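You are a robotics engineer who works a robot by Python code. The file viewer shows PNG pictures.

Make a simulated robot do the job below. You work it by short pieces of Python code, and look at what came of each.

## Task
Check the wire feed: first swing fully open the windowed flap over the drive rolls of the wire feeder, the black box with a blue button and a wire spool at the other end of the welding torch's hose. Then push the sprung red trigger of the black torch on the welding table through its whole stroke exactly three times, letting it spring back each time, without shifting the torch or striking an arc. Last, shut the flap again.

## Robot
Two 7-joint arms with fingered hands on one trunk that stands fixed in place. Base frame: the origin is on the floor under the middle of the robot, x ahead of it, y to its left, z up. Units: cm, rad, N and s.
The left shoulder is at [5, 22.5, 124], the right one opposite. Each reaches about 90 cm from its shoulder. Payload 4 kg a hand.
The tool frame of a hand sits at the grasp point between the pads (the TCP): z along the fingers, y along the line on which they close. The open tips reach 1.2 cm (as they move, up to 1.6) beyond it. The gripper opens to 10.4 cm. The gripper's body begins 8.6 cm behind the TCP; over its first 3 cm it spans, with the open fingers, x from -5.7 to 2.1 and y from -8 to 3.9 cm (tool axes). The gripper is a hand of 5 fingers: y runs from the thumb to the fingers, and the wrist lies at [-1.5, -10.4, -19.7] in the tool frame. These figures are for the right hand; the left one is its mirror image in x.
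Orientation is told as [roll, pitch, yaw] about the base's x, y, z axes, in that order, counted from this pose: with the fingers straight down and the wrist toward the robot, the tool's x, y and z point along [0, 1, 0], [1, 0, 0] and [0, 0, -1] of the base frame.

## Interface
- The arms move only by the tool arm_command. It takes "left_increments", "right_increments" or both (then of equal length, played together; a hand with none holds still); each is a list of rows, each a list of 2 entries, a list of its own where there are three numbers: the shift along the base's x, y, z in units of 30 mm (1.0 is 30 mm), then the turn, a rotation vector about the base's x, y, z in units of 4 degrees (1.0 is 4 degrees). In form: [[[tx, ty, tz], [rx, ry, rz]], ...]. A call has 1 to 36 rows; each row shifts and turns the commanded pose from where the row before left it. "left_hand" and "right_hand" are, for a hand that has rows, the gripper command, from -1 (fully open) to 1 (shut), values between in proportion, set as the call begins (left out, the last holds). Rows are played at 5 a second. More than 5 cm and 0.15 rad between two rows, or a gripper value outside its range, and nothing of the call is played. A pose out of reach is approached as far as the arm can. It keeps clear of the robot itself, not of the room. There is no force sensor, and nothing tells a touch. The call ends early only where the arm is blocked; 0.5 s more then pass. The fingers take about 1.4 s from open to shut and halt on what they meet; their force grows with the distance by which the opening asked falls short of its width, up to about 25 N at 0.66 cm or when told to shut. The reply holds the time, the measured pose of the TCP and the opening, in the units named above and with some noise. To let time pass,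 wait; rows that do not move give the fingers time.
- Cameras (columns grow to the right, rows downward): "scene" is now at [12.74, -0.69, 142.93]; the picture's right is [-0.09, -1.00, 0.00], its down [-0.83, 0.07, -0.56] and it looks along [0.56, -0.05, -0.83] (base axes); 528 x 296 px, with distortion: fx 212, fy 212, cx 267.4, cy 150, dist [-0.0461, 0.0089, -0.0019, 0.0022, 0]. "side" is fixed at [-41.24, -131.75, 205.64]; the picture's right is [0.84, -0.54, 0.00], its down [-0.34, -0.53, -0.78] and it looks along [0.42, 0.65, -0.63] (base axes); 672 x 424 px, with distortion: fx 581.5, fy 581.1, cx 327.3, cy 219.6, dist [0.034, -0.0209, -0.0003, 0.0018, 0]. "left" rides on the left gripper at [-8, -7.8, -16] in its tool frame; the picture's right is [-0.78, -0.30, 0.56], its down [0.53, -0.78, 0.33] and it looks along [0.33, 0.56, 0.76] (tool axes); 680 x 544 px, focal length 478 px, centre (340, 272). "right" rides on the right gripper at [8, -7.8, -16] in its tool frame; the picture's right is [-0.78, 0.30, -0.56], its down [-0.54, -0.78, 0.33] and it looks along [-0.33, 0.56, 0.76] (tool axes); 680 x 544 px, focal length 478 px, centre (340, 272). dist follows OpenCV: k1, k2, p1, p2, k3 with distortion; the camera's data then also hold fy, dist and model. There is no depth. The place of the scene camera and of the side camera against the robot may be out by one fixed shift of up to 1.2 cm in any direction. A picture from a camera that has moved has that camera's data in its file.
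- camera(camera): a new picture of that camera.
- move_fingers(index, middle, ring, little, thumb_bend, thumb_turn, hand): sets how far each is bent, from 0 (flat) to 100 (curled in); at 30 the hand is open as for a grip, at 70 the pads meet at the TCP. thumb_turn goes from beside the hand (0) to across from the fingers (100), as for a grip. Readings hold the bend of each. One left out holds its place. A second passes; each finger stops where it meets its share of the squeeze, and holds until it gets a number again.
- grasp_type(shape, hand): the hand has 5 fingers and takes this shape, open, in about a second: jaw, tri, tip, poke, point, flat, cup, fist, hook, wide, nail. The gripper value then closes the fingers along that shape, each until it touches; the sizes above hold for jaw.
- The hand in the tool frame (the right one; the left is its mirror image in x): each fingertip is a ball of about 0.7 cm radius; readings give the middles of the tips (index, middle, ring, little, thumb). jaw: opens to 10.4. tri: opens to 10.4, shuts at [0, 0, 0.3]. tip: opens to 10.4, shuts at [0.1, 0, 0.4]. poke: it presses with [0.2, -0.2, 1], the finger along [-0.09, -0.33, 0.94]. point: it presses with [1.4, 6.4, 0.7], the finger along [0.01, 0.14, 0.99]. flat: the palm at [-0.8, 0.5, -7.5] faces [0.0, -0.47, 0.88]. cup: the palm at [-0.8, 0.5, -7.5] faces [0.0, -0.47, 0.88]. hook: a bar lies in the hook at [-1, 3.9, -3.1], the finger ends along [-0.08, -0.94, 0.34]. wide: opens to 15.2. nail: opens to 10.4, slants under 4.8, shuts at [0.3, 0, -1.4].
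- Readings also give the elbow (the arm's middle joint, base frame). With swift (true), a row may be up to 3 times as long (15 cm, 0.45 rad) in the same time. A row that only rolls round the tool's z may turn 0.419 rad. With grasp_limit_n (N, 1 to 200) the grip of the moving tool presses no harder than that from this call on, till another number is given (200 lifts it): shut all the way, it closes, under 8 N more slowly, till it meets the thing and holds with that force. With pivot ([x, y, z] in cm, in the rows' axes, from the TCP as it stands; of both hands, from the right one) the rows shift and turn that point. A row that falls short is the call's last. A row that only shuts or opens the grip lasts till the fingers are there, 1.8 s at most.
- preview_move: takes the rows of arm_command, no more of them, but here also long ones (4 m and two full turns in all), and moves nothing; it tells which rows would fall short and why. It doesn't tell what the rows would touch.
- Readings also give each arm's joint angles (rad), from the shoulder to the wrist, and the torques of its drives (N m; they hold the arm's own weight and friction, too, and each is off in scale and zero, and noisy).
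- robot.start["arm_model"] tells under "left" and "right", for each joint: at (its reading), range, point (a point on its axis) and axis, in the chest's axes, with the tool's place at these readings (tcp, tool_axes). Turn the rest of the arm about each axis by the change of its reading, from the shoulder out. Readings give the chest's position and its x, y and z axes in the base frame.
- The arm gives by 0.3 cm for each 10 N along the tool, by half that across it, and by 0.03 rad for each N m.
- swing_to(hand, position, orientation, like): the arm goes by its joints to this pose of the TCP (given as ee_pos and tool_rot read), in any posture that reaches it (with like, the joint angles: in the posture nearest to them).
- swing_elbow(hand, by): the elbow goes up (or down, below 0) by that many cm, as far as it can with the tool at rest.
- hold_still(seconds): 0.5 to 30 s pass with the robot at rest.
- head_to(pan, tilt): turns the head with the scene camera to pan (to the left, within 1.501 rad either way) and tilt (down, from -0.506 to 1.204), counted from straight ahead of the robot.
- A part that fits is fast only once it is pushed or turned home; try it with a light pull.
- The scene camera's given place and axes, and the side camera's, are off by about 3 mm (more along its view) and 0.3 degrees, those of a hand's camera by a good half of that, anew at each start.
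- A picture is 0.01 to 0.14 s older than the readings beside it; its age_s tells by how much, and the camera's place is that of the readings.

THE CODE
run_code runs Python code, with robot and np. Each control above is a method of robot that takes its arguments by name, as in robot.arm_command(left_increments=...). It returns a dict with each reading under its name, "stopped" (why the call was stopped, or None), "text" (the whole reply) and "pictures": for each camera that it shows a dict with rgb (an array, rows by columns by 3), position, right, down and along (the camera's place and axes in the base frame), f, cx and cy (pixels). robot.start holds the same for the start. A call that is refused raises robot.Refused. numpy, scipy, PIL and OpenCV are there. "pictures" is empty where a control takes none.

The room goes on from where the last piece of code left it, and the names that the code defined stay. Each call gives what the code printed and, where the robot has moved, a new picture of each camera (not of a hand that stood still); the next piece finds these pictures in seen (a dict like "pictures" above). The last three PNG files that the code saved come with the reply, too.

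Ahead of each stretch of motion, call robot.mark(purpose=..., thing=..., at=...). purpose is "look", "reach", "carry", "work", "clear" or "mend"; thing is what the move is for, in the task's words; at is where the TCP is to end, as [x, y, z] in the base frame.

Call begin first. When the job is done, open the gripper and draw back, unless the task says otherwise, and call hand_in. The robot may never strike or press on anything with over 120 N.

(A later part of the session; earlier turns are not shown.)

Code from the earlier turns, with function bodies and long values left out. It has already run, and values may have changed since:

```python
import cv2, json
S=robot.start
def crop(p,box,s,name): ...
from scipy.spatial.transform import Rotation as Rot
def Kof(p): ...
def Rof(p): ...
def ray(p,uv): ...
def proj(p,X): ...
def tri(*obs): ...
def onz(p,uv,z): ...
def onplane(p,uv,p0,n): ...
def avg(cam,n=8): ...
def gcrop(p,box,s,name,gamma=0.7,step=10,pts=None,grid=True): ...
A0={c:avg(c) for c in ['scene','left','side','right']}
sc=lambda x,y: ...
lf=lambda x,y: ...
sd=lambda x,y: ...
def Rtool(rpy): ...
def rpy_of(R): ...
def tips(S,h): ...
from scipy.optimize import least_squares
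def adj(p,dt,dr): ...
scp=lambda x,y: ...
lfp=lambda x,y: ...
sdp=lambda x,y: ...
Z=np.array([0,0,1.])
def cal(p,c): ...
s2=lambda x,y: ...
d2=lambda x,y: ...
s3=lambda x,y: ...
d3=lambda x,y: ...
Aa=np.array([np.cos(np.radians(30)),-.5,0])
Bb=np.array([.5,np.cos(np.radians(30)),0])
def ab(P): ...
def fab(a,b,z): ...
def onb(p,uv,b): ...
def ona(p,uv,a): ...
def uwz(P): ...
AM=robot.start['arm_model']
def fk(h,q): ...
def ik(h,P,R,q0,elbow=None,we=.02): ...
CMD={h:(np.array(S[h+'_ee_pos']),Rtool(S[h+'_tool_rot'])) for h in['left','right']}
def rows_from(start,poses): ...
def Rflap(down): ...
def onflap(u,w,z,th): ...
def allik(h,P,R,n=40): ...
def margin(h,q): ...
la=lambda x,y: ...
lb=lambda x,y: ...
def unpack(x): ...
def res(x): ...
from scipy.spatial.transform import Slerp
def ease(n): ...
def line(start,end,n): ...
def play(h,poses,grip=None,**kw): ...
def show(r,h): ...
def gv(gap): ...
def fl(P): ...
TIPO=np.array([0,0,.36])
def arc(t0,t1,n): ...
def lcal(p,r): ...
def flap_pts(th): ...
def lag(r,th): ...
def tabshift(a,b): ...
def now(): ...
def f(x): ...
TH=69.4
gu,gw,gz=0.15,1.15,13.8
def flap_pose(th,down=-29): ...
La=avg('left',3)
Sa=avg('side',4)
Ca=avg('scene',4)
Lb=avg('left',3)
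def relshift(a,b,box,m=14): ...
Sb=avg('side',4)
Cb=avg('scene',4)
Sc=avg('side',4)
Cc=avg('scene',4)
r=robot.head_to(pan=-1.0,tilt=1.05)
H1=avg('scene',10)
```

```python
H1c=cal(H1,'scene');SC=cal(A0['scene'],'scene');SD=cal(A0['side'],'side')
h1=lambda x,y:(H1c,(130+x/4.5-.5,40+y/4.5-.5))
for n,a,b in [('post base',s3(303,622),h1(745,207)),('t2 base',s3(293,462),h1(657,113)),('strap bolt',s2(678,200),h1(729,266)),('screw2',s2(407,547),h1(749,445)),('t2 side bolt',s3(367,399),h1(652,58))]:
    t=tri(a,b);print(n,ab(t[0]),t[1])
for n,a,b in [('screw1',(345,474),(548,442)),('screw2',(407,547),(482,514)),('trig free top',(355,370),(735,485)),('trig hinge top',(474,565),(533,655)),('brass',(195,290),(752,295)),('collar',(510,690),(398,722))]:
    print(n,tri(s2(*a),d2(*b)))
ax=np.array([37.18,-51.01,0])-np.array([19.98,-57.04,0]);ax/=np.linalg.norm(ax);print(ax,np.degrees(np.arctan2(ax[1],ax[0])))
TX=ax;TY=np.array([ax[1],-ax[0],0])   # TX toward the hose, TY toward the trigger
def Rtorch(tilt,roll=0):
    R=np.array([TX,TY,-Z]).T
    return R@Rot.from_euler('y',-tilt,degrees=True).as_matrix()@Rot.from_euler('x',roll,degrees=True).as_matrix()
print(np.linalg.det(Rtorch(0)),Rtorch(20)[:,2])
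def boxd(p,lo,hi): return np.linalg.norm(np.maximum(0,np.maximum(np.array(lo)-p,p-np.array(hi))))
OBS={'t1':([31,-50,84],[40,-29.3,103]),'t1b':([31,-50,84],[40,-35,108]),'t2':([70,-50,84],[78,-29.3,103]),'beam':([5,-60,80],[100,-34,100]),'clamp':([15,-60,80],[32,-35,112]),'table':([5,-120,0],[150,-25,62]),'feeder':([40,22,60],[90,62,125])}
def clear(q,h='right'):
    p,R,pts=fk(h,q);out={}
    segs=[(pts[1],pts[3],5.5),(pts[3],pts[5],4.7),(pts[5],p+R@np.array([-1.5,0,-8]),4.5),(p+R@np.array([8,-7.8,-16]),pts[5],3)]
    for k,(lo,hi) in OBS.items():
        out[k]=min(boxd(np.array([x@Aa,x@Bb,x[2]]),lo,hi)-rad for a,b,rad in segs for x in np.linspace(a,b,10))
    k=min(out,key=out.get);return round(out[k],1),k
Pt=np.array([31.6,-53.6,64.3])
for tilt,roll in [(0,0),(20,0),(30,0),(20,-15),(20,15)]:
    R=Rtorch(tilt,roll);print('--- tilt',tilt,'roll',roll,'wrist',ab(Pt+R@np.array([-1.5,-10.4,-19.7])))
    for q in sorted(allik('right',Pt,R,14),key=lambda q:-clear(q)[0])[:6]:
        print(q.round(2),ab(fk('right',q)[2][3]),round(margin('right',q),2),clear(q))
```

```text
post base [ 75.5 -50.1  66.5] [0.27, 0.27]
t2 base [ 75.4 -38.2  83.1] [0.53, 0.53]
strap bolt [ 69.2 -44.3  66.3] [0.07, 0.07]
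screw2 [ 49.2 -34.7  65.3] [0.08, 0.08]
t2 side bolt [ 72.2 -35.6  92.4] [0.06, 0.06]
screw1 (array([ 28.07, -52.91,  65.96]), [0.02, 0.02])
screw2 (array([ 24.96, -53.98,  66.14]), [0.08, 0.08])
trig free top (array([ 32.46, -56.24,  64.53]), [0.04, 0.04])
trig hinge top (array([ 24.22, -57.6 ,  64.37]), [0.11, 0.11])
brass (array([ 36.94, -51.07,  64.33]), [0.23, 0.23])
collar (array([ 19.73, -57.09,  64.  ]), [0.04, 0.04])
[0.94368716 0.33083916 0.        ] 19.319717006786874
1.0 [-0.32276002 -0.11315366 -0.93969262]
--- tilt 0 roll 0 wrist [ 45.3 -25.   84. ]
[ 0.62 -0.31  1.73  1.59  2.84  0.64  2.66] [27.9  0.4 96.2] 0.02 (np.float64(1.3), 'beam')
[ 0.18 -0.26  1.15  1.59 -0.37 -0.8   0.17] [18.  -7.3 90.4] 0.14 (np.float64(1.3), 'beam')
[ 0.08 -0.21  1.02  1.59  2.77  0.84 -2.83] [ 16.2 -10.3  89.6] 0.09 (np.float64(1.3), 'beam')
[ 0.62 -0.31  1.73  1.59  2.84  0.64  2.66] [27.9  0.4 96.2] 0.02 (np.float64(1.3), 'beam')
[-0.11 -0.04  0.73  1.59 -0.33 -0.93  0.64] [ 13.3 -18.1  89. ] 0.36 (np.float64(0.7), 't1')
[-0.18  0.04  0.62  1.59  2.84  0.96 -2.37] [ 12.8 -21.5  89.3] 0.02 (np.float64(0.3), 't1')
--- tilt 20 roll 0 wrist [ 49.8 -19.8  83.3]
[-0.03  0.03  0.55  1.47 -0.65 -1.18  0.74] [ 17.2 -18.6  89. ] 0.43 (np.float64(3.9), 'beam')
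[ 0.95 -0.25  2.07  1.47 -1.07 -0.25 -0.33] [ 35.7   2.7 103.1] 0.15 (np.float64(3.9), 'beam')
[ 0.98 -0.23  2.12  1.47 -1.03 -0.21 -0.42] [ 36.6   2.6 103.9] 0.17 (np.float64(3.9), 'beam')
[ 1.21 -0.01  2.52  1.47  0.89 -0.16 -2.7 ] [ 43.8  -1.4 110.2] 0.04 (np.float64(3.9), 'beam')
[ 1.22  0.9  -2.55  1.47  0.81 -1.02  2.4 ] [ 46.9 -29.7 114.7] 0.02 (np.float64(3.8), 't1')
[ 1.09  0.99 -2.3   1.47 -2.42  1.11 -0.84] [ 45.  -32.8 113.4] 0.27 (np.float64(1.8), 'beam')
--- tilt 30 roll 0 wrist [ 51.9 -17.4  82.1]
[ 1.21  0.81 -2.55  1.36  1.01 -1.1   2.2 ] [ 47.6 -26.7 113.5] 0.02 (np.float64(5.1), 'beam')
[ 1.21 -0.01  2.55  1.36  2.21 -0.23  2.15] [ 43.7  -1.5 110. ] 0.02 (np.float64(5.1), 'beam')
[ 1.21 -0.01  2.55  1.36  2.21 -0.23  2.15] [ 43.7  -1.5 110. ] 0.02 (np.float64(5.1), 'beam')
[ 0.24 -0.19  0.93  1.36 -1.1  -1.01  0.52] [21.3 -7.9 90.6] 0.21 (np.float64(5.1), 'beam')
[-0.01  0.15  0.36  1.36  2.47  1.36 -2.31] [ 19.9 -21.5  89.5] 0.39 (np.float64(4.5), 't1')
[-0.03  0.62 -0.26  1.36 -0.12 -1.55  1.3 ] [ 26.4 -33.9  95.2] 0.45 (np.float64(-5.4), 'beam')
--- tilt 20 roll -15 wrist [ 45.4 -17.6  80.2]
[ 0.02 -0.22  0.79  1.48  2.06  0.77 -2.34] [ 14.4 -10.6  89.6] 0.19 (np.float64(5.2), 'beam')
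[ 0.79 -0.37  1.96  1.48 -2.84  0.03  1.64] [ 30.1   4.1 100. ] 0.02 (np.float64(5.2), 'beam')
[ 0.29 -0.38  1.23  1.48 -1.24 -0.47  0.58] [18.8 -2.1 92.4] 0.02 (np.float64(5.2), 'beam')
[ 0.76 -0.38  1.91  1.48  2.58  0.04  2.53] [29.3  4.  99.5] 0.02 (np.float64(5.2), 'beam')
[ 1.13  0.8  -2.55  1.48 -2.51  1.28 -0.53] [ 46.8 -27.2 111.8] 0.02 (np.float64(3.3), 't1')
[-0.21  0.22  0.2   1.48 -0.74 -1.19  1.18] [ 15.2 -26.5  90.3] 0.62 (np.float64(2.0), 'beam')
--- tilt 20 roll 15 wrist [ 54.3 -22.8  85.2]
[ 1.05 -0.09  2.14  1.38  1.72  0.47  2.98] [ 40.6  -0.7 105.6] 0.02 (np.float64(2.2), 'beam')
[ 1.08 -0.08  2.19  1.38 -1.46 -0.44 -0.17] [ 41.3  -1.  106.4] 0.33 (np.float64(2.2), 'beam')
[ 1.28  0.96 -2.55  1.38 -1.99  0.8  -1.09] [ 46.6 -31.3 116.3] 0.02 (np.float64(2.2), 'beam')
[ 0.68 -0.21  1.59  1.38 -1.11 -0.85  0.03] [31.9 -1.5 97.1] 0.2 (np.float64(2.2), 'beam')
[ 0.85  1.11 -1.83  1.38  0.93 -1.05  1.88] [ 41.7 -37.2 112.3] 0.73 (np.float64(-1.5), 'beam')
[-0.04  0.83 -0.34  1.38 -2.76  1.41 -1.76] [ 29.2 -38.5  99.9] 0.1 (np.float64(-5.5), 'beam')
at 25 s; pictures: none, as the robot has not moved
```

```python
HANDR=np.array([[.6,5.9,.5],[0,-6,.3],[-5.8,3,-4],[2.4,6.5,-5],[-5.8,4,-9],[2.4,4,-9],[8,-7.8,-16]])
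def clear2(q):
    p,R,pts=fk('right',q);c=clear(q)
    for k,(lo,hi) in OBS.items():
        d=min(boxd(np.array([x@Aa,x@Bb,x[2]]),lo,hi)-1 for x in p+HANDR@R.T)
        if d<c[0]:c=(round(d,1),'hand-'+k)
    return c
Rt=Rtorch(20,-5)
qs=np.array(S['right_joint angles'])
for off in [(5,9,14),(4,6,11),(6,13,17)]:
  Ppre=Pt+fab(*off)
  for el in ([22,-6,91],[28,-1,96]):
    q1,e=ik('right',Ppre,Rt,np.array([.3,-.15,.95,1.8,-.8,-1.0,.4]),elbow=fab(*el),we=.05);q1,e=ik('right',Ppre,Rt,q1)
    print('goal',ab(Ppre),q1.round(2),round(e,3),'elbow',ab(fk('right',q1)[2][3]))
    for s in np.linspace(0,1,9):
        q=qs+(q1-qs)*s;p,R,pts=fk('right',q)
        print('   tcp',ab(p),'elbow',ab(pts[3]),'wrist',ab(pts[5]),clear2(q))
```

```text
goal [ 59.2 -21.6  78.3] [ 0.25 -0.23  0.63  1.73 -0.98 -1.3   0.45] 0.0 elbow [20.8 -6.  91.1]
   tcp [ 62.   15.4 123. ] elbow [ 50.1 -21.4 128.6] wrist [ 54.4   8.2 142.8] (np.float64(1.7), 'hand-feeder')
   tcp [ 62.9  20.6 124.1] elbow [ 50.6 -17.3 123.8] wrist [ 52.9  10.5 141.4] (np.float64(-1.0), 'hand-feeder')
   tcp [ 64.6  23.5 125. ] elbow [ 50.  -13.8 118.3] wrist [ 52.7  11.3 139.6] (np.float64(0.7), 'hand-feeder')
   tcp [ 67.7  23.3 124.5] elbow [ 48.1 -10.9 112.4] wrist [ 53.9  10.7 136.8] (np.float64(-0.0), 'hand-feeder')
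   tcp [ 71.8  19.7 121.1] elbow [ 44.8  -8.8 106.5] wrist [ 55.9   8.7 132.3] (np.float64(-0.6), 'hand-feeder')
   tcp [ 75.5  12.8 113.6] elbow [ 40.3  -7.3 101.1] wrist [ 58.1   5.6 125.8] (np.float64(3.5), 'feeder')
   tcp [ 76.    2.9 102.4] elbow [34.6 -6.4 96.6] wrist [ 59.3   1.4 117.2] (np.float64(8.7), 'feeder')
   tcp [70.9 -9.  89.5] elbow [28.  -6.  93.1] wrist [ 58.   -3.8 107. ] (np.float64(13.1), 'hand-t2')
   tcp [ 59.2 -21.6  78.3] elbow [20.8 -6.  91.1] wrist [53.2 -9.9 96.4] (np.float64(6.6), 'hand-beam')
goal [ 59.2 -21.6  78.3] [ 0.39 -0.38  0.86  1.73 -1.11 -1.12  0.34] 0.0 elbow [21.8  0.  94. ]
   tcp [ 62.   15.4 123. ] elbow [ 50.1 -21.4 128.6] wrist [ 54.4   8.2 142.8] (np.float64(1.7), 'hand-feeder')
   tcp [ 62.6  21.7 126.7] elbow [ 50.6 -16.7 124.4] wrist [ 52.2  10.5 143.1] (np.float64(1.7), 'hand-feeder')
   tcp [ 64.1  24.8 130.4] elbow [ 50.  -12.5 119.4] wrist [ 51.6  10.9 142.7] (np.float64(1.3), 'hand-feeder')
   tcp [ 67.7  24.  132.2] elbow [ 48.2  -8.9 114. ] wrist [ 52.9   9.6 141. ] (np.float64(2.4), 'hand-feeder')
   tcp [ 73.1  19.3 129.8] elbow [ 45.   -5.9 108.5] wrist [ 55.7   7.1 137. ] (np.float64(2.3), 'hand-feeder')
   tcp [ 78.   11.3 121.6] elbow [ 40.7  -3.6 103.5] wrist [ 58.7   3.7 130.2] (np.float64(8.4), 'feeder')
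   tcp [ 78.9   0.9 108.1] elbow [35.2 -2.  99.1] wrist [ 60.3  -0.3 120.5] (np.float64(10.9), 'feeder')
   tcp [ 73.  -10.5  92.1] elbow [28.8 -0.8 95.9] wrist [ 59.   -5.  108.7] (np.float64(11.5), 'hand-t2')
   tcp [ 59.2 -21.6  78.3] elbow [21.8  0.  94. ] wrist [53.2 -9.9 96.4] (np.float64(6.6), 'hand-beam')
goal [ 58.2 -24.6  75.3] [ 0.24 -0.26  0.75  1.7  -0.96 -1.17  0.42] 0.0 elbow [20.1 -5.7 91.1]
   tcp [ 62.   15.4 123. ] elbow [ 50.1 -21.4 128.6] wrist [ 54.4   8.2 142.8] (np.float64(1.7), 'hand-feeder')
   tcp [ 62.9  21.  124.8] elbow [ 50.6 -17.3 123.8] wrist [ 53.   10.4 141.8] (np.float64(-0.5), 'hand-feeder')
   tcp [ 64.8  23.9 126.3] elbow [ 50.  -13.7 118.2] wrist [ 53.   10.9 140.2] (np.float64(0.2), 'hand-feeder')
   tcp [ 68.4  23.4 126.2] elbow [ 48.  -10.7 112.3] wrist [ 54.6   9.8 137.4] (np.float64(-0.3), 'hand-feeder')
   tcp [ 73.2  19.2 122.5] elbow [ 44.7  -8.5 106.4] wrist [ 57.1   7.4 132.6] (np.float64(0.1), 'hand-feeder')
   tcp [ 77.3  11.5 114.2] elbow [ 40.   -7.  100.9] wrist [ 59.5   3.9 125.3] (np.float64(5.3), 'feeder')
   tcp [ 77.7   0.9 101.6] elbow [34.2 -6.1 96.4] wrist [ 60.4  -0.8 115.7] (np.float64(11.0), 'feeder')
   tcp [ 71.6 -11.6  87.3] elbow [27.4 -5.7 93. ] wrist [ 58.4  -6.5 104.6] (np.float64(10.3), 'hand-t2')
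   tcp [ 58.2 -24.6  75.3] elbow [20.1 -5.7 91.1] wrist [ 52.2 -12.9  93.4] (np.float64(3.6), 'hand-beam')
goal [ 58.2 -24.6  75.3] [ 0.39 -0.38  0.98  1.7  -1.08 -1.    0.3 ] 0.0 elbow [21.7 -0.2 93.9]
   tcp [ 62.   15.4 123. ] elbow [ 50.1 -21.4 128.6] wrist [ 54.4   8.2 142.8] (np.float64(1.7), 'hand-feeder')
   tcp [ 62.6  21.9 127.4] elbow [ 50.6 -16.7 124.4] wrist [ 52.3  10.2 143.5] (np.float64(2.6), 'hand-feeder')
   tcp [ 64.4  24.8 131.8] elbow [ 50.1 -12.6 119.4] wrist [ 52.   10.1 143.4] (np.float64(2.6), 'hand-feeder')
   tcp [ 68.5  23.4 133.9] elbow [ 48.2  -9.  114. ] wrist [ 53.8   8.4 141.6] (np.float64(4.0), 'hand-feeder')
   tcp [ 74.6  17.9 131.2] elbow [ 45.1  -6.1 108.6] wrist [ 57.    5.4 137.2] (np.float64(3.9), 'hand-feeder')
   tcp [ 79.9   9.1 122.1] elbow [ 40.7  -3.8 103.4] wrist [ 60.2   1.5 129.6] (np.float64(10.3), 'feeder')
   tcp [ 80.6  -1.8 107.2] elbow [35.2 -2.1 99. ] wrist [ 61.6  -2.9 118.9] (np.float64(13.7), 'feeder')
   tcp [ 73.6 -13.5  89.9] elbow [28.8 -1.  95.8] wrist [ 59.4  -7.8 106.2] (np.float64(8.4), 'hand-t2')
   tcp [ 58.2 -24.6  75.3] elbow [21.7 -0.2 93.9] wrist [ 52.2 -12.9  93.4] (np.float64(3.6), 'hand-beam')
goal [ 60.2 -17.6  81.3] [ 0.28 -0.2   0.49  1.73 -1.   -1.44  0.5 ] 0.0 elbow [22.2 -6.1 91.3]
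   tcp [ 62.   15.4 123. ] elbow [ 50.1 -21.4 128.6] wrist [ 54.4   8.2 142.8] (np.float64(1.7), 'hand-feeder')
   tcp [ 63.1  20.1 123.4] elbow [ 50.6 -17.5 123.9] wrist [ 53.   10.7 141. ] (np.float64(-1.0), 'hand-feeder')
   tcp [ 64.6  22.9 123.7] elbow [ 50.1 -14.  118.5] wrist [ 52.6  11.8 139. ] (np.float64(-0.9), 'hand-feeder')
   tcp [ 67.3  22.9 122.9] elbow [ 48.3 -11.2 112.7] wrist [ 53.3  11.6 136.2] (np.float64(-1.0), 'hand-feeder')
   tcp [ 70.7  20.  119.6] elbow [ 45.2  -9.  107. ] wrist [ 55.   10.2 132.1] (np.float64(-1.0), 'hand-feeder')
   tcp [ 73.8  13.9 112.9] elbow [ 40.8  -7.5 101.6] wrist [ 56.9   7.7 126.2] (np.float64(1.3), 'feeder')
   tcp [ 74.2   5.  103. ] elbow [35.4 -6.6 97. ] wrist [ 58.1   4.1 118.5] (np.float64(5.9), 'feeder')
   tcp [70.1 -5.9 91.6] elbow [29.1 -6.1 93.5] wrist [ 57.6  -0.4 109.3] (np.float64(12.6), 'feeder')
   tcp [ 60.2 -17.6  81.3] elbow [22.2 -6.1 91.3] wrist [54.2 -5.9 99.4] (np.float64(9.1), 'hand-t2')
goal [ 60.2 -17.6  81.3] [ 0.41 -0.38  0.73  1.73 -1.16 -1.24  0.38] 0.0 elbow [22.2  0.5 94.3]
   tcp [ 62.   15.4 123. ] elbow [ 50.1 -21.4 128.6] wrist [ 54.4   8.2 142.8] (np.float64(1.7), 'hand-feeder')
   tcp [ 62.7  21.4 126. ] elbow [ 50.6 -16.7 124.4] wrist [ 52.1  10.8 142.7] (np.float64(0.9), 'hand-feeder')
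   tcp [ 64.   24.7 129.1] elbow [ 50.  -12.5 119.5] wrist [ 51.3  11.6 142. ] (np.float64(0.2), 'hand-feeder')
   tcp [ 67.1  24.4 130.5] elbow [ 48.2  -8.8 114.1] wrist [ 52.2  10.9 140.3] (np.float64(0.9), 'hand-feeder')
   tcp [ 71.8  20.5 128.3] elbow [ 45.1  -5.8 108.7] wrist [ 54.5   9.  136.7] (np.float64(1.2), 'hand-feeder')
   tcp [ 76.2  13.4 121. ] elbow [ 40.7  -3.4 103.7] wrist [ 57.3   6.2 130.7] (np.float64(6.4), 'feeder')
   tcp [ 77.2   3.9 108.9] elbow [35.3 -1.6 99.4] wrist [ 59.1   2.7 122. ] (np.float64(7.6), 'feeder')
   tcp [72.2 -6.8 94.3] elbow [29.  -0.4 96.2] wrist [ 58.5  -1.4 111.1] (np.float64(13.8), 'feeder')
   tcp [ 60.2 -17.6  81.3] elbow [22.2  0.5 94.3] wrist [54.2 -5.9 99.4] (np.float64(9.1), 'hand-t2')
at 25 s; pictures: none, as the robot has not moved
```

```python
OBS['feeder']=([41,32,60],[61,62,116]);OBS['spool']=([60,24,85],[82,64,131]);OBS['hose']=([44,12,40],[56,34,100])
Ppre=Pt+fab(4.5,8,12.5)
qpre,e=ik('right',Ppre,Rt,np.array([.3,-.15,.95,1.8,-.8,-1.0,.4]),elbow=fab(21,-7,91),we=.05);qpre,e=ik('right',Ppre,Rt,qpre)
print(qpre.round(2),ab(Ppre),clear2(qpre))
P0r,R0r=CMD['right'];sl=Slerp([0,1],Rot.from_matrix([R0r,Rt]))
best=[]
for s in (.3,.4,.5):
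  for el in ([46,-10,108],[44,-14,108],[40,-8,100],[48,-16,116]):
    for da in (0,5):
      Pm=P0r+(Ppre-P0r)*s+Aa*da;Rm=sl(s).as_matrix()
      qm,e=ik('right',Pm,Rm,qs+(qpre-qs)*s,elbow=fab(*el),we=.05);qm,e=ik('right',Pm,Rm,qm)
      path=[qs+(qm-qs)*t for t in np.linspace(0,1,7)]+[qm+(qpre-qm)*t for t in np.linspace(0,1,7)[1:]]
      Ps=np.array([fk('right',q)[0] for q in path]);L=np.linalg.norm(np.diff(Ps,axis=0),axis=1).sum()
      c=min(clear2(q) for q in path[1:-1])
      best.append((round(L,1),c,s,el,da,qm,Pm,Rm,round(np.abs(qm-qs).max()+np.abs(qm-qpre).max(),2)))
print(np.linalg.norm(Ppre-P0r),clear2(qs))
for b in sorted(best,key=lambda b:b[0])[:12]: print(b[:5],b[5].round(2),b[8])
```

```text
[ 0.22 -0.22  0.64  1.71 -0.95 -1.27  0.47] [ 58.7 -22.6  76.8] (np.float64(5.6), 'hand-beam')
60.00273664844664 (np.float64(1.9), 'hand-spool')
(np.float64(66.0), (np.float64(0.8), 'hand-spool'), 0.5, [46, -10, 108], 5) [ 0.56  0.36 -0.1   1.89 -0.1  -1.97  0.42] 2.18
(np.float64(66.8), (np.float64(1.8), 'hand-spool'), 0.5, [44, -14, 108], 5) [ 0.58  0.49 -0.22  1.89  0.06 -1.97  0.58] 2.18
(np.float64(67.3), (np.float64(2.0), 'hand-spool'), 0.4, [46, -10, 108], 5) [ 0.74  0.53 -0.32  1.86  0.23 -1.99  0.59] 2.18
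(np.float64(67.3), (np.float64(2.0), 'hand-spool'), 0.4, [44, -14, 108], 5) [ 0.74  0.53 -0.32  1.86  0.23 -1.99  0.59] 2.18
(np.float64(67.3), (np.float64(2.0), 'hand-spool'), 0.4, [40, -8, 100], 5) [ 0.74  0.53 -0.32  1.86  0.23 -1.99  0.59] 2.18
(np.float64(67.6), (np.float64(1.8), 'hand-spool'), 0.3, [46, -10, 108], 5) [ 0.9   0.51 -0.38  1.8   0.36 -1.99  0.55] 2.18
(np.float64(67.6), (np.float64(1.8), 'hand-spool'), 0.3, [44, -14, 108], 5) [ 0.9   0.51 -0.38  1.8   0.36 -1.99  0.55] 2.18
(np.float64(67.6), (np.float64(1.8), 'hand-spool'), 0.3, [40, -8, 100], 5) [ 0.9   0.51 -0.38  1.8   0.36 -1.99  0.55] 2.18
(np.float64(68.6), (np.float64(-1.0), 'hand-spool'), 0.5, [40, -8, 100], 5) [ 0.56  0.11  0.1   1.89 -0.38 -1.9   0.14] 2.24
(np.float64(72.0), (np.float64(2.8), 'hand-spool'), 0.3, [48, -16, 116], 5) [ 1.    0.68 -0.59  1.8   0.57 -1.9   0.74] 2.24
(np.float64(75.5), (np.float64(2.9), 'hand-spool'), 0.3, [46, -10, 108], 0) [ 0.98  0.71 -0.63  1.97  0.62 -1.99  0.87] 2.31
(np.float64(75.5), (np.float64(2.9), 'hand-spool'), 0.3, [44, -14, 108], 0) [ 0.98  0.71 -0.63  1.97  0.62 -1.99  0.87] 2.31
at 25 s; pictures: none, as the robot has not moved
```

```python
from scipy.optimize import minimize
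LO=np.array([OBS[k][0] for k in OBS],float);HI=np.array([OBS[k][1] for k in OBS],float);MAB=np.array([Aa,Bb,Z])
def cfast(q):
    p,R,pts=fk('right',q);t=np.linspace(0,1,7)[:,None]
    segs=[(pts[1],pts[3],5.5),(pts[3],pts[5],4.7),(pts[5],p+R@np.array([-1.5,0,-8]),4.5),(p+R@np.array([8,-7.8,-16]),pts[5],3)]
    P=np.vstack([a+(b-a)*t for a,b,_ in segs]+[p+HANDR@R.T])@MAB.T;rad=np.concatenate([[s[2]]*7 for s in segs]+[[1]*len(HANDR)])
    d=np.linalg.norm(np.maximum(0,np.maximum(LO[None]-P[:,None],P[:,None]-HI[None])),axis=2)-rad[:,None]
    return d.min(),p
lo,hi=np.array(AM['right']['range']).T
def cost(qm):
    path=[qs+(qm-qs)*t for t in np.linspace(0,1,6)]+[qm+(qpre-qm)*t for t in np.linspace(0,1,6)[1:]]
    cs=[cfast(q) for q in path];Ps=np.array([c[1] for c in cs]);c=np.array([c[0] for c in cs])
    want=np.array([0,4,6,8,9,9,9,9,9,8,0])
    return np.linalg.norm(np.diff(Ps,axis=0),axis=1).sum()+10*(np.linalg.norm(qm-qs)+np.linalg.norm(qm-qpre))+3*(np.maximum(0,want-c)**2).sum()
o=minimize(cost,(qs+qpre)/2,bounds=list(zip(lo+.15,hi-.2)),method='L-BFGS-B',options={'maxiter':40});qm=o.x;print(o.fun,qm.round(2))
for q in [qs+(qm-qs)*t for t in np.linspace(0,1,6)]+[qm+(qpre-qm)*t for t in np.linspace(0,1,6)[1:]]:
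    p,R,pts=fk('right',q);print('   tcp',ab(p),'elbow',ab(pts[3]),'wrist',ab(pts[5]),clear2(q))
```

```text
110.4838729823681 [ 1.17  0.67 -0.56  1.52  0.73 -1.86  0.88]
   tcp [ 62.   15.4 123. ] elbow [ 50.1 -21.4 128.6] wrist [ 54.4   8.2 142.8] (np.float64(1.9), 'hand-spool')
   tcp [ 64.   14.3 122.1] elbow [ 50.3 -21.2 125.8] wrist [ 56.    7.2 141.8] (np.float64(3.5), 'hand-spool')
   tcp [ 66.   12.6 120.8] elbow [ 50.4 -21.1 123. ] wrist [ 57.8   5.9 140.6] (np.float64(5.9), 'hand-spool')
   tcp [ 68.   10.2 119.1] elbow [ 50.2 -21.2 120.1] wrist [ 59.8   4.2 139. ] (np.float64(8.0), 'spool')
   tcp [ 69.8   7.3 116.8] elbow [ 49.7 -21.5 117.3] wrist [ 61.8   2.1 137. ] (np.float64(9.2), 'spool')
   tcp [ 71.3   3.8 114.1] elbow [ 49.  -22.  114.6] wrist [ 63.7  -0.3 134.7] (np.float64(10.3), 't1')
   tcp [ 73.9   6.8 111.5] elbow [ 46.9 -17.5 108.2] wrist [ 63.1   1.2 130.2] (np.float64(8.7), 't1')
   tcp [ 76.    5.2 106.5] elbow [ 42.6 -13.8 101.9] wrist [ 62.8   0.4 124. ] (np.float64(9.7), 't1')
   tcp [75.8 -1.1 98.1] elbow [ 36.5 -10.8  96.5] wrist [ 62.   -2.1 115.7] (np.float64(11.2), 't1')
   tcp [ 70.7 -11.   87.1] elbow [28.8 -8.6 92.6] wrist [ 59.1  -6.  105.6] (np.float64(10.7), 'hand-t2')
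   tcp [ 58.7 -22.6  76.8] elbow [20.2 -6.8 90.8] wrist [ 52.7 -10.9  94.9] (np.float64(5.6), 'hand-beam')
at 25 s; pictures: none, as the robot has not moved
```

```python
Pm,Rm,_=fk('right',qm)
robot.mark(purpose='reach',thing='red trigger of the welding torch',at=Ppre.round(1).tolist())
r=robot.swing_to(hand='right',position=Pm.tolist(),orientation=rpy_of(Rm).tolist(),like=qm.tolist());CMD['right']=(Pm,Rm);show(r,'right')
qa=np.array(r['right_joint angles']);ok=True
for el in ([21,-7,91],[16,-16,89],[22,0,94]):
    qe,e=ik('right',Ppre,Rt,qpre,elbow=fab(*el),we=.08);qe,e=ik('right',Ppre,Rt,qe)
    cs=[clear2(qa+(qe-qa)*t) for t in np.linspace(0,1,12)];print(el,ab(fk('right',qe)[2][3]),min(cs));ok&=min(cs)[0]>3.5
if ok:
    robot.grasp_type(shape='tip',hand='right')
    r=robot.swing_to(hand='right',position=Ppre.tolist(),orientation=rpy_of(Rt).tolist(),like=qpre.tolist());CMD['right']=(Ppre,Rt);show(r,'right')
    print(ab(r['right_elbow']),clear2(np.array(r['right_joint angles'])))
```

```text
t 26.6 stopped None pos [63.64, -32.48, 114.04] err [-0.03 -0.16 -0.03] [ 0.001 -0.001  0.001] gap 10.35
  tips [[0.64, 5.82, 0.38], [-1.13, 5.91, 0.5], [-2.84, 5.93, 0.04], [-4.32, 5.72, -1.92], [-0.03, -5.99, 0.19]] bend [30.0, 30.0, 30.0, 30.0, 30.0, 97.0]
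  q [1.248, 0.757, -0.73, 1.518, 0.862, -1.777, 0.958] tau [18.61, 0.1, 5.87, 2.15, -0.55, 0.59, -0.2] elbow [30.55, -45.84, 117.17]
[21, -7, 91] [20.2 -6.9 90.8] (np.float64(5.6), 'hand-beam')
[16, -16, 89] [ 20.4 -15.4  89.3] (np.float64(5.6), 'hand-beam')
[22, 0, 94] [21.5 -0.2 93.8] (np.float64(5.6), 'hand-beam')
t 30.4 stopped None pos [39.48, -48.88, 76.83] err [-0.02  0.04  0.03] [-0.002 -0.     0.005] gap 10.4
  tips [[0.08, 5.83, 0.21], [-0.93, -0.39, -4.68], [-2.48, -0.67, -5.56], [-3.55, -0.88, -6.2], [0.02, -5.95, 0.21]] bend [30.0, 93.0, 95.0, 96.0, 30.0, 97.0]
  q [0.066, 0.065, 0.328, 1.719, -0.712, -1.524, 0.698] tau [7.83, 2.95, -0.09, 7.26, -0.87, 0.31, -0.12] elbow [9.4, -25.55, 89.31]
[ 20.9 -17.4  89.3] (np.float64(5.6), 'hand-beam')
at 30 s; pictures: scene, right, side
```

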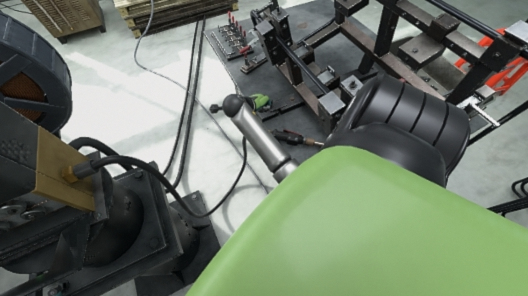

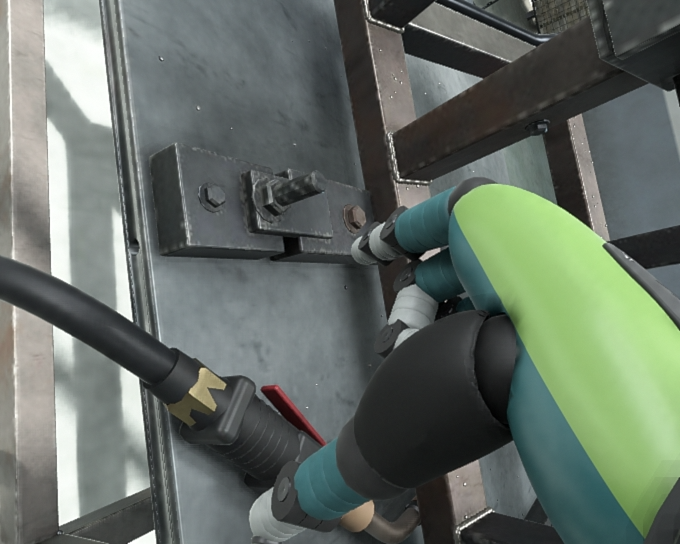

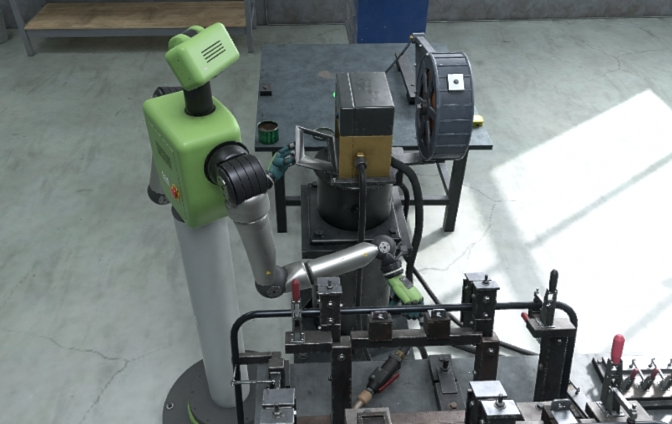

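```python
R1=avg('right',8);SD1=cal(avg('side',12),'side');H2=cal(avg('scene',10),'scene')
print({k:v for k,v in R1.items() if k!='rgb'})
gcrop(R1,(140,340,430,544),5,'a.png',step=20,gamma=.55)
gcrop(SD1,(350,340,420,410),16,'b.png',gamma=.6)
gcrop(H2,(255,110,335,160),14,'c.png',gamma=.6)
```

```text
{'position': array([ 48.48, -36.01,  88.45]), 'right': array([-0.4191, -0.4092,  0.8105]), 'down': array([-0.8515,  0.487 , -0.1944]), 'along': array([-0.3151, -0.7716, -0.5525]), 'f': 477.6, 'cx': 340.0, 'cy': 272.0, 'age_s': 0.071}
at 30 s; pictures: a.png, b.png, c.png
```

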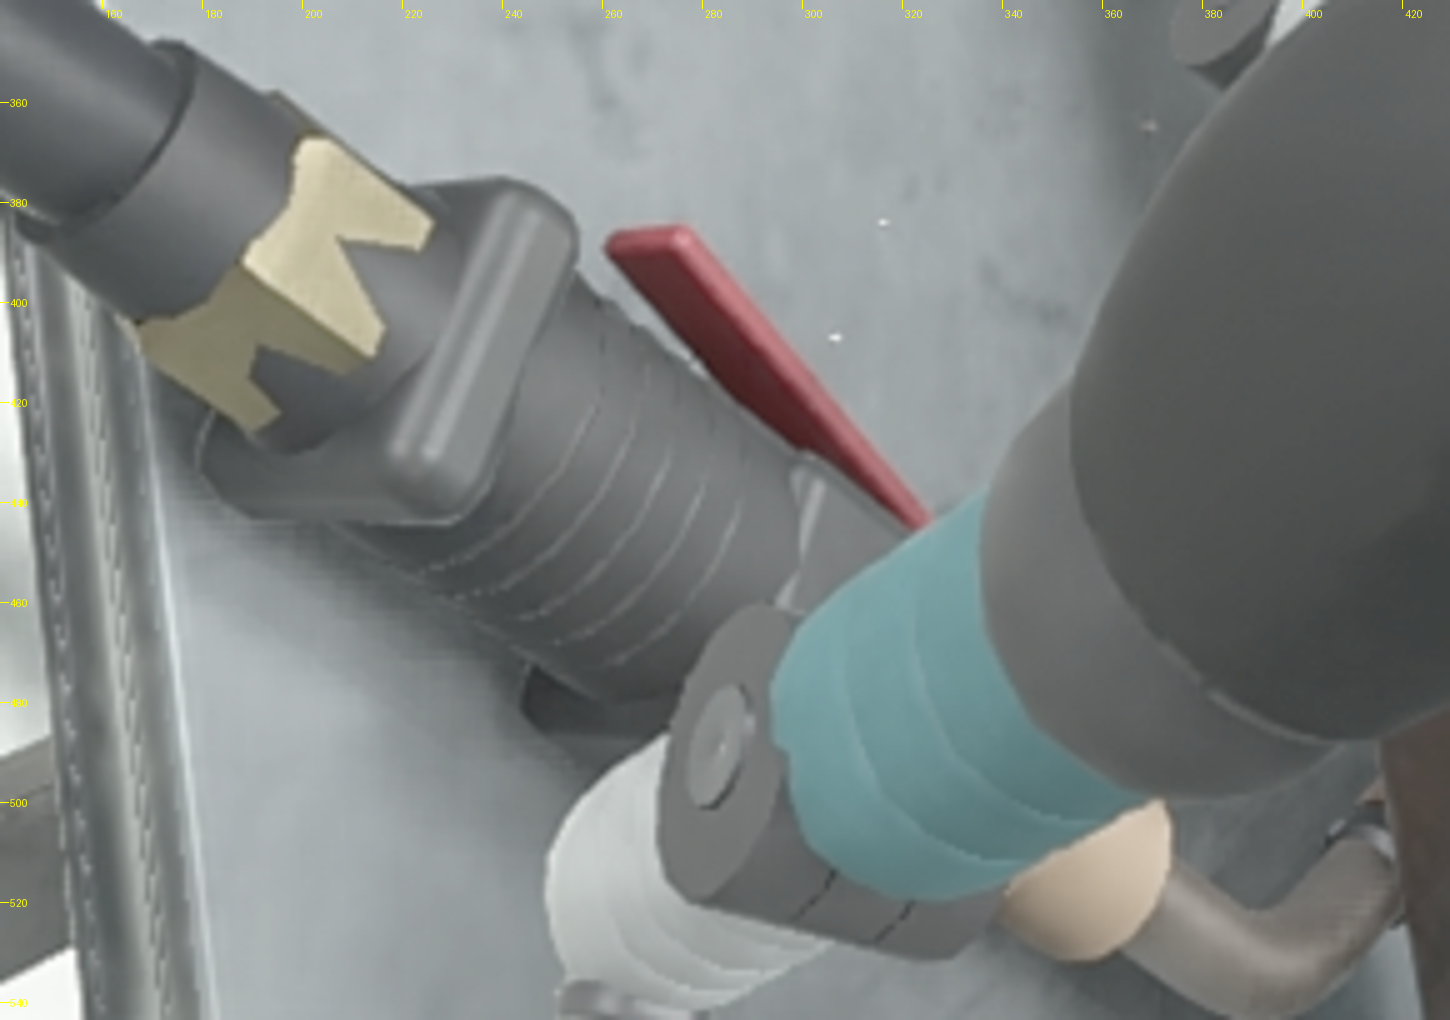

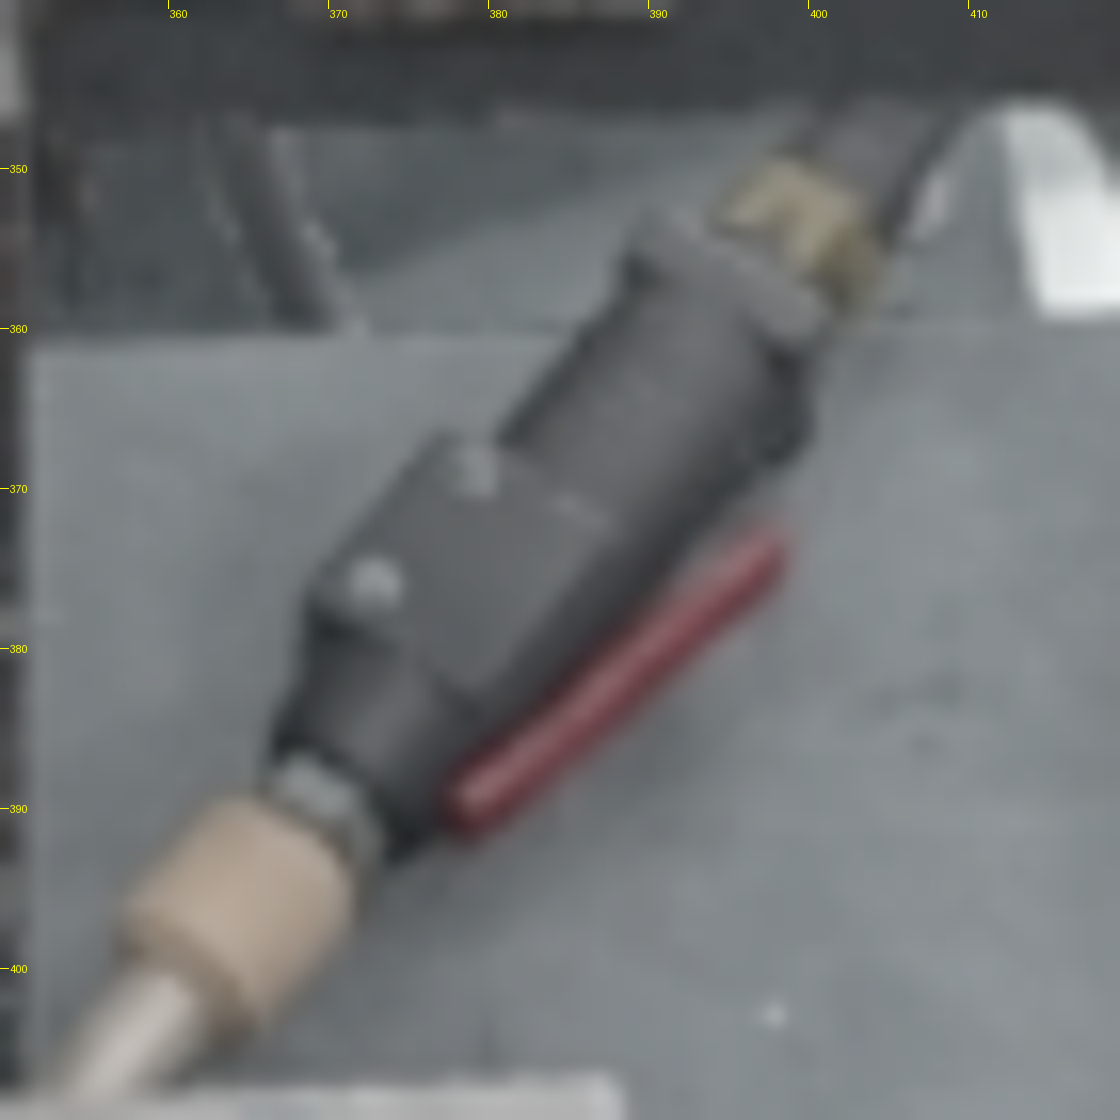

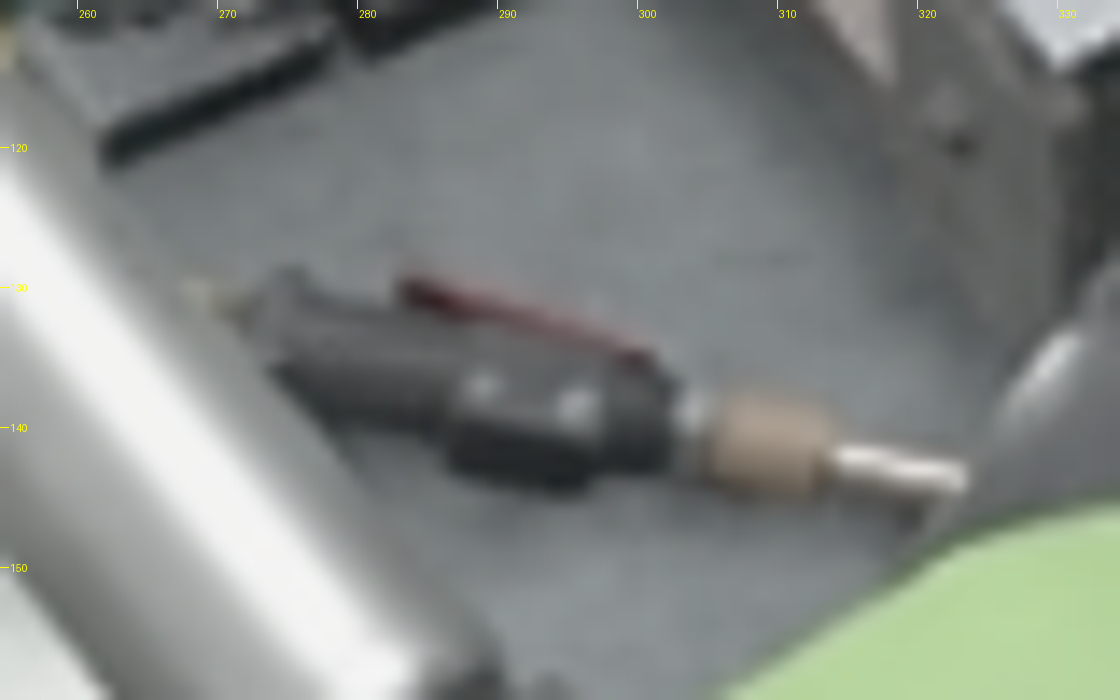

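```python
ra=lambda x,y:(R1,(140+x/5-.5,340+y/5-.5))
sb=lambda x,y:(SD1,(350+x/16-.5,340+y/16-.5))
hc=lambda x,y:(H2,(255+x/14-.5,110+y/14-.5))
T0=np.array([30,-53.5,0.])
def tq(P): P=np.array(P)-T0;return np.round([P@TX,P@TY,P[2]],2)
for n,o in [('trig top end',[ra(682,234),sb(775,535)]),('trig top end3',[ra(682,234),sb(775,535),hc(405,275)]),('flange T',[ra(520,205),sb(800,318)]),('flange B',[ra(425,470),sb(655,228)]),
 ('box corner',[ra(812,470),sb(610,522)]),('speck a',[ra(836,338),sb(775,1013)]),('speck b',[ra(882,222),sb(775,1013)]),('speck c',[ra(1147,125),sb(775,1013)]),('bolt',[(R1,(357,215)),(SD1,(452.7,405))]),('bolt sc',[(R1,(357,215)),s2(678,200)]),
 ('screw1',[hc(484,387),sb(478,470),s2(345,474)]),('screw2',[hc(578,402),sb(374,582),s2(407,547)]),('trig hinge',[hc(648,358),sb(462,797),s2(474,565)]),('box B far',[sb(432,436),hc(455,418)]),('box B near',[sb(312,592),hc(600,432)])]:
    t=tri(*o);print(n,t[0],tq(t[0]),t[1])
```

```text
trig top end [ 32.62 -56.27  64.4 ] [ 1.56  3.48 64.4 ] [0.19, 0.19]
trig top end3 [ 32.59 -56.36  64.49] [ 1.5   3.56 64.49] [0.2, 0.23, 0.16]
flange T [ 35.49 -53.34  65.45] [ 5.23  1.67 65.45] [0.23, 0.23]
flange B [ 34.32 -50.24  65.55] [ 5.16 -1.65 65.55] [0.07, 0.07]
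box corner [ 29.5  -55.07  65.74] [-0.99  1.32 65.74] [0.05, 0.05]
speck a [ 27.28 -61.7   60.94] [-5.28  6.84 60.94] [0.87, 0.87]
speck b [ 27.69 -62.67  61.63] [-5.21  7.89 61.63] [0.1, 0.1]
speck c [ 26.47 -65.03  65.58] [-7.15  9.71 65.58] [0.91, 0.91]
bolt [ 38.01 -73.43  66.07] [ 0.97 21.46 66.07] [0.36, 0.36]
bolt sc [ 38.1  -73.62  65.85] [ 0.99 21.67 65.85] [0.31, 0.31]
screw1 [ 28.   -53.04  66.05] [-1.74 -1.1  66.05] [0.17, 0.02, 0.17]
screw2 [ 25.04 -54.04  66.21] [-4.86 -1.13 66.21] [0.19, 0.14, 0.07]
trig hinge [ 24.34 -57.63  64.62] [-6.71  2.02 64.62] [0.2, 0.08, 0.14]
box B far [ 28.03 -51.84  65.8 ] [-1.31 -2.22 65.8 ] [0.17, 0.17]
box B near [ 24.   -53.58  66.15] [-5.69 -1.91 66.15] [0.13, 0.13]
at 30 s; pictures: none, as the robot has not moved
```

```python
def ft(x,y,z): return T0+TX*x+TY*y+Z*z
def dline(p,uv,y,z):
    o,v=ray(p,uv);n=np.cross(v,TX);n/=np.linalg.norm(n);return abs((ft(0,y,z)-o)@n)
sil=[ra(640,328),ra(745,412),ra(430,580),ra(590,692),sb(545,385),sb(505,432),sb(705,510)]
o=least_squares(lambda x:[dline(p,uv,x[0],x[1])-x[2] for p,uv in sil],[0,63.9,1.8]);print(o.x,o.fun.round(2))
ay,az,ar=o.x
for n,uv in [('top end',(682,234)),('bottom end',(612,243)),('top mid',(925,517))]:
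    print(n,[tq(onz(*ra(*uv),z)) for z in ([64.4,64.55] if 'top' in n else [63.1,63.3])])
pts=[ft(x,ay+ar*np.cos(a),az+ar*np.sin(a)) for x in (0.4,) for a in np.linspace(0,np.pi,7)]+[ft(1.55,3.5,64.5),ft(1.55,3.5,63.2),ft(-6.7,2,64.5)]
gcrop(R1,(140,340,430,544),4,'a.png',step=20,gamma=.55,pts=proj(R1,pts))
gcrop(SD1,(350,340,420,410),12,'b.png',gamma=.6,pts=proj(SD1,pts))
```

```text
[2.78666693e-02 6.40380391e+01 1.93792535e+00] [ 0.09  0.08  0.06  0.14 -0.1  -0.1  -0.17]
top end [array([ 1.65,  3.65, 64.4 ]), array([ 1.78,  3.56, 64.55])]
bottom end [array([ 1.69,  3.57, 63.1 ]), array([ 1.86,  3.46, 63.3 ])]
top mid [array([-5.16,  2.61, 64.4 ]), array([-4.98,  2.53, 64.55])]
at 30 s; pictures: a.png, b.png
```

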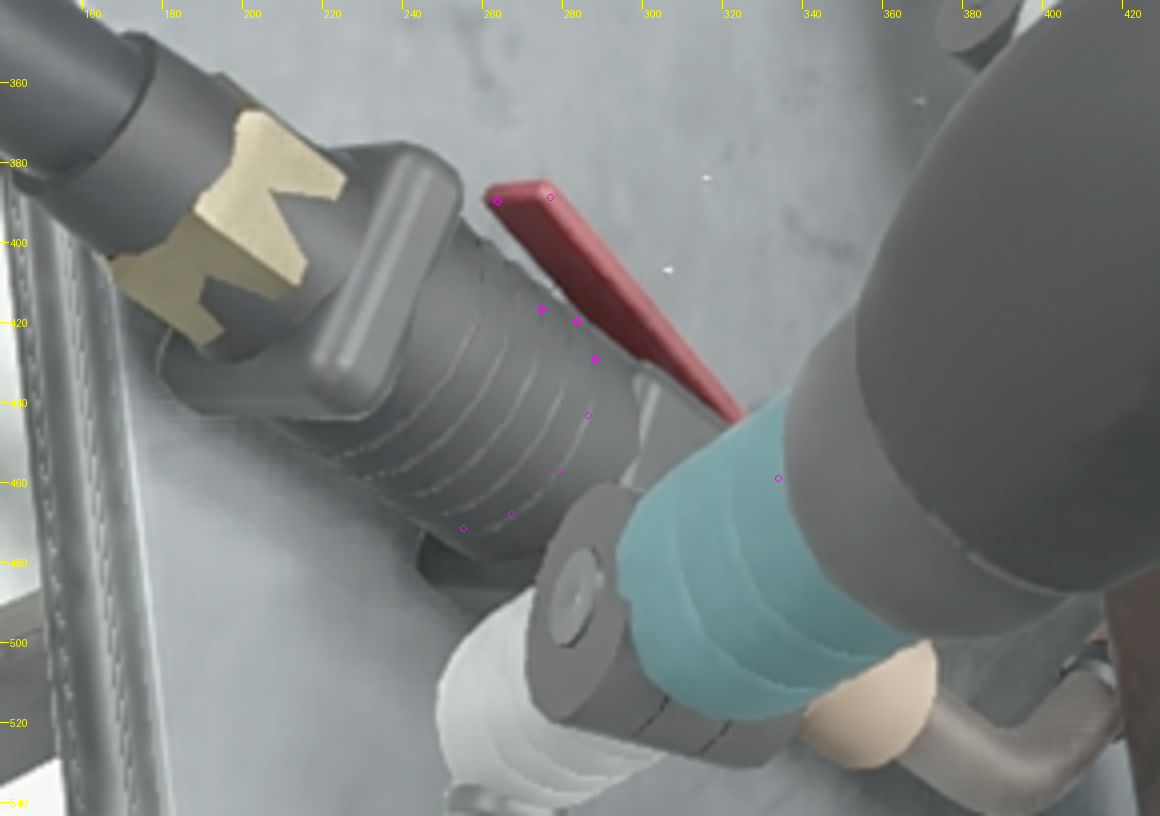

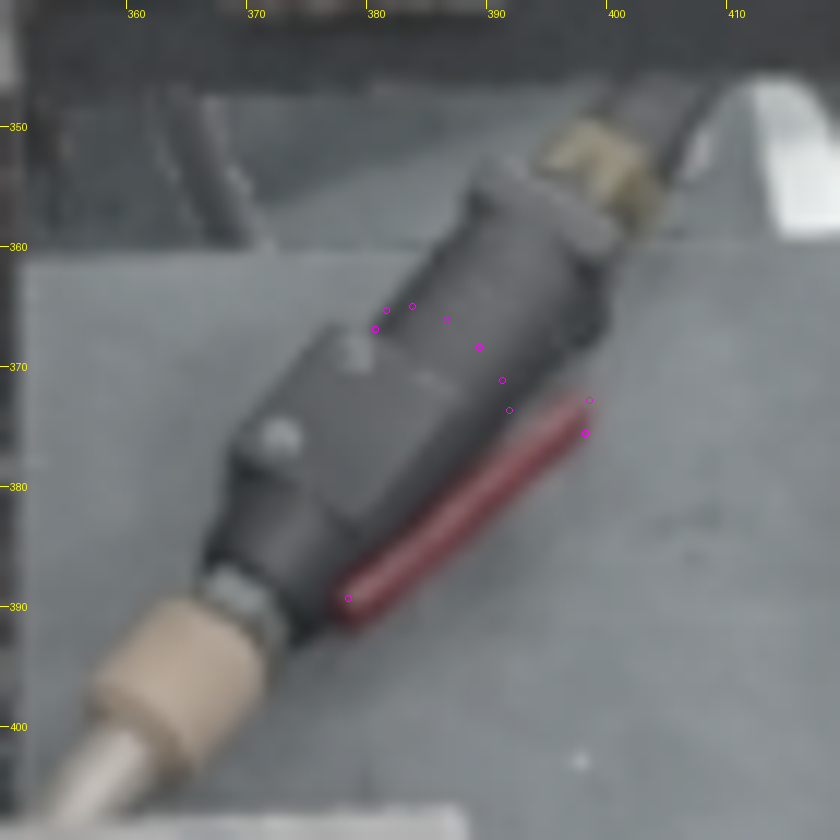

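```python
Rt0=Rtorch(20,0);Pg=ft(0.4,0.82,63.85)-Rt0@np.array([0,0,.36])
def bez(start,ctrl,end,n):
    sl=Slerp([0,1],Rot.from_matrix([start[1],end[1]]))
    return [((1-s)**2*start[0]+2*s*(1-s)*ctrl+s*s*end[0],sl(min(1,s*1.3)).as_matrix()) for s in ease(n)]
path=bez(CMD['right'],Pg-Rt0[:,2]*8,(Pg,Rt0),12)
q=np.array(r['right_joint angles'])
for P,R in path[2::3]:
    q,e=ik('right',P,R,q);print(tq(P),ab(fk('right',q)[2][3]),clear(q))
pv=robot.preview_move(right_increments=rows_from(CMD['right'],path));print(pv['text'])
robot.mark(purpose='reach',thing='red trigger of the welding torch',at=Pg.round(1).tolist())
if 'every row is in reach' in pv['text']:
    r=play('right',path,grip=gv(7.8));print([tq(t) for t in tips(r,'right')],ab(r['right_elbow']))
    R2=avg('right',6);SD2=cal(avg('side',10),'side')
    gcrop(R2,(180,200,480,544),3.5,'a.png',step=20,gamma=.55,pts=proj(R2,pts))
    gcrop(SD2,(350,330,430,410),12,'b.png',gamma=.6,pts=proj(SD2,tips(r,'right')[[0,4]]))
```

```text
[ 7.91 -0.49 74.79] [ 19.5 -18.7  89.2] (np.float64(5.8), 'beam')
[ 4.38  0.32 71.1 ] [ 18.  -20.3  89.2] (np.float64(2.5), 'beam')
[ 1.72  0.75 66.94] [ 17.1 -21.3  89.3] (np.float64(2.2), 'beam')
[ 0.52  0.82 64.19] [ 16.8 -21.7  89.3] (np.float64(3.3), 'beam')
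every row is in reach
right fingertips at the last pose, as now bent (base frame): [[32.7, -59.6, 64.0], [31.4, -53.5, 68.9], [30.1, -53.6, 70.2], [29.3, -53.7, 71.3], [28.7, -48.5, 64.0]]
t 33.1 stopped None pos [30.61, -54.11, 64.12] err [-0.15 -0.01 -0.07] [-0.002  0.002  0.004] gap 7.45
  tips [[0.12, 4.54, 0.36], [-0.93, -0.39, -4.68], [-2.38, -0.67, -5.53], [-3.55, -0.88, -6.2], [-0.01, -4.69, 0.38]] bend [40.0, 93.0, 95.0, 96.0, 41.0, 99.0]
  q [-0.145, 0.232, 0.325, 1.477, -0.464, -1.288, 0.937] tau [5.1, 4.7, 2.29, 7.06, -0.88, 0.22, -0.1] elbow [2.04, -31.3, 90.34]
[array([ 0.38,  5.32, 63.75]), array([ 1.11,  0.38, 68.83]), array([4.000e-02, 1.000e-01, 7.013e+01]), array([-0.82, -0.11, 71.16]), array([ 0.22, -3.91, 63.76])] [ 17.4 -26.1  90.3]
at 33 s; pictures: scene, right, side, a.png, b.png
```

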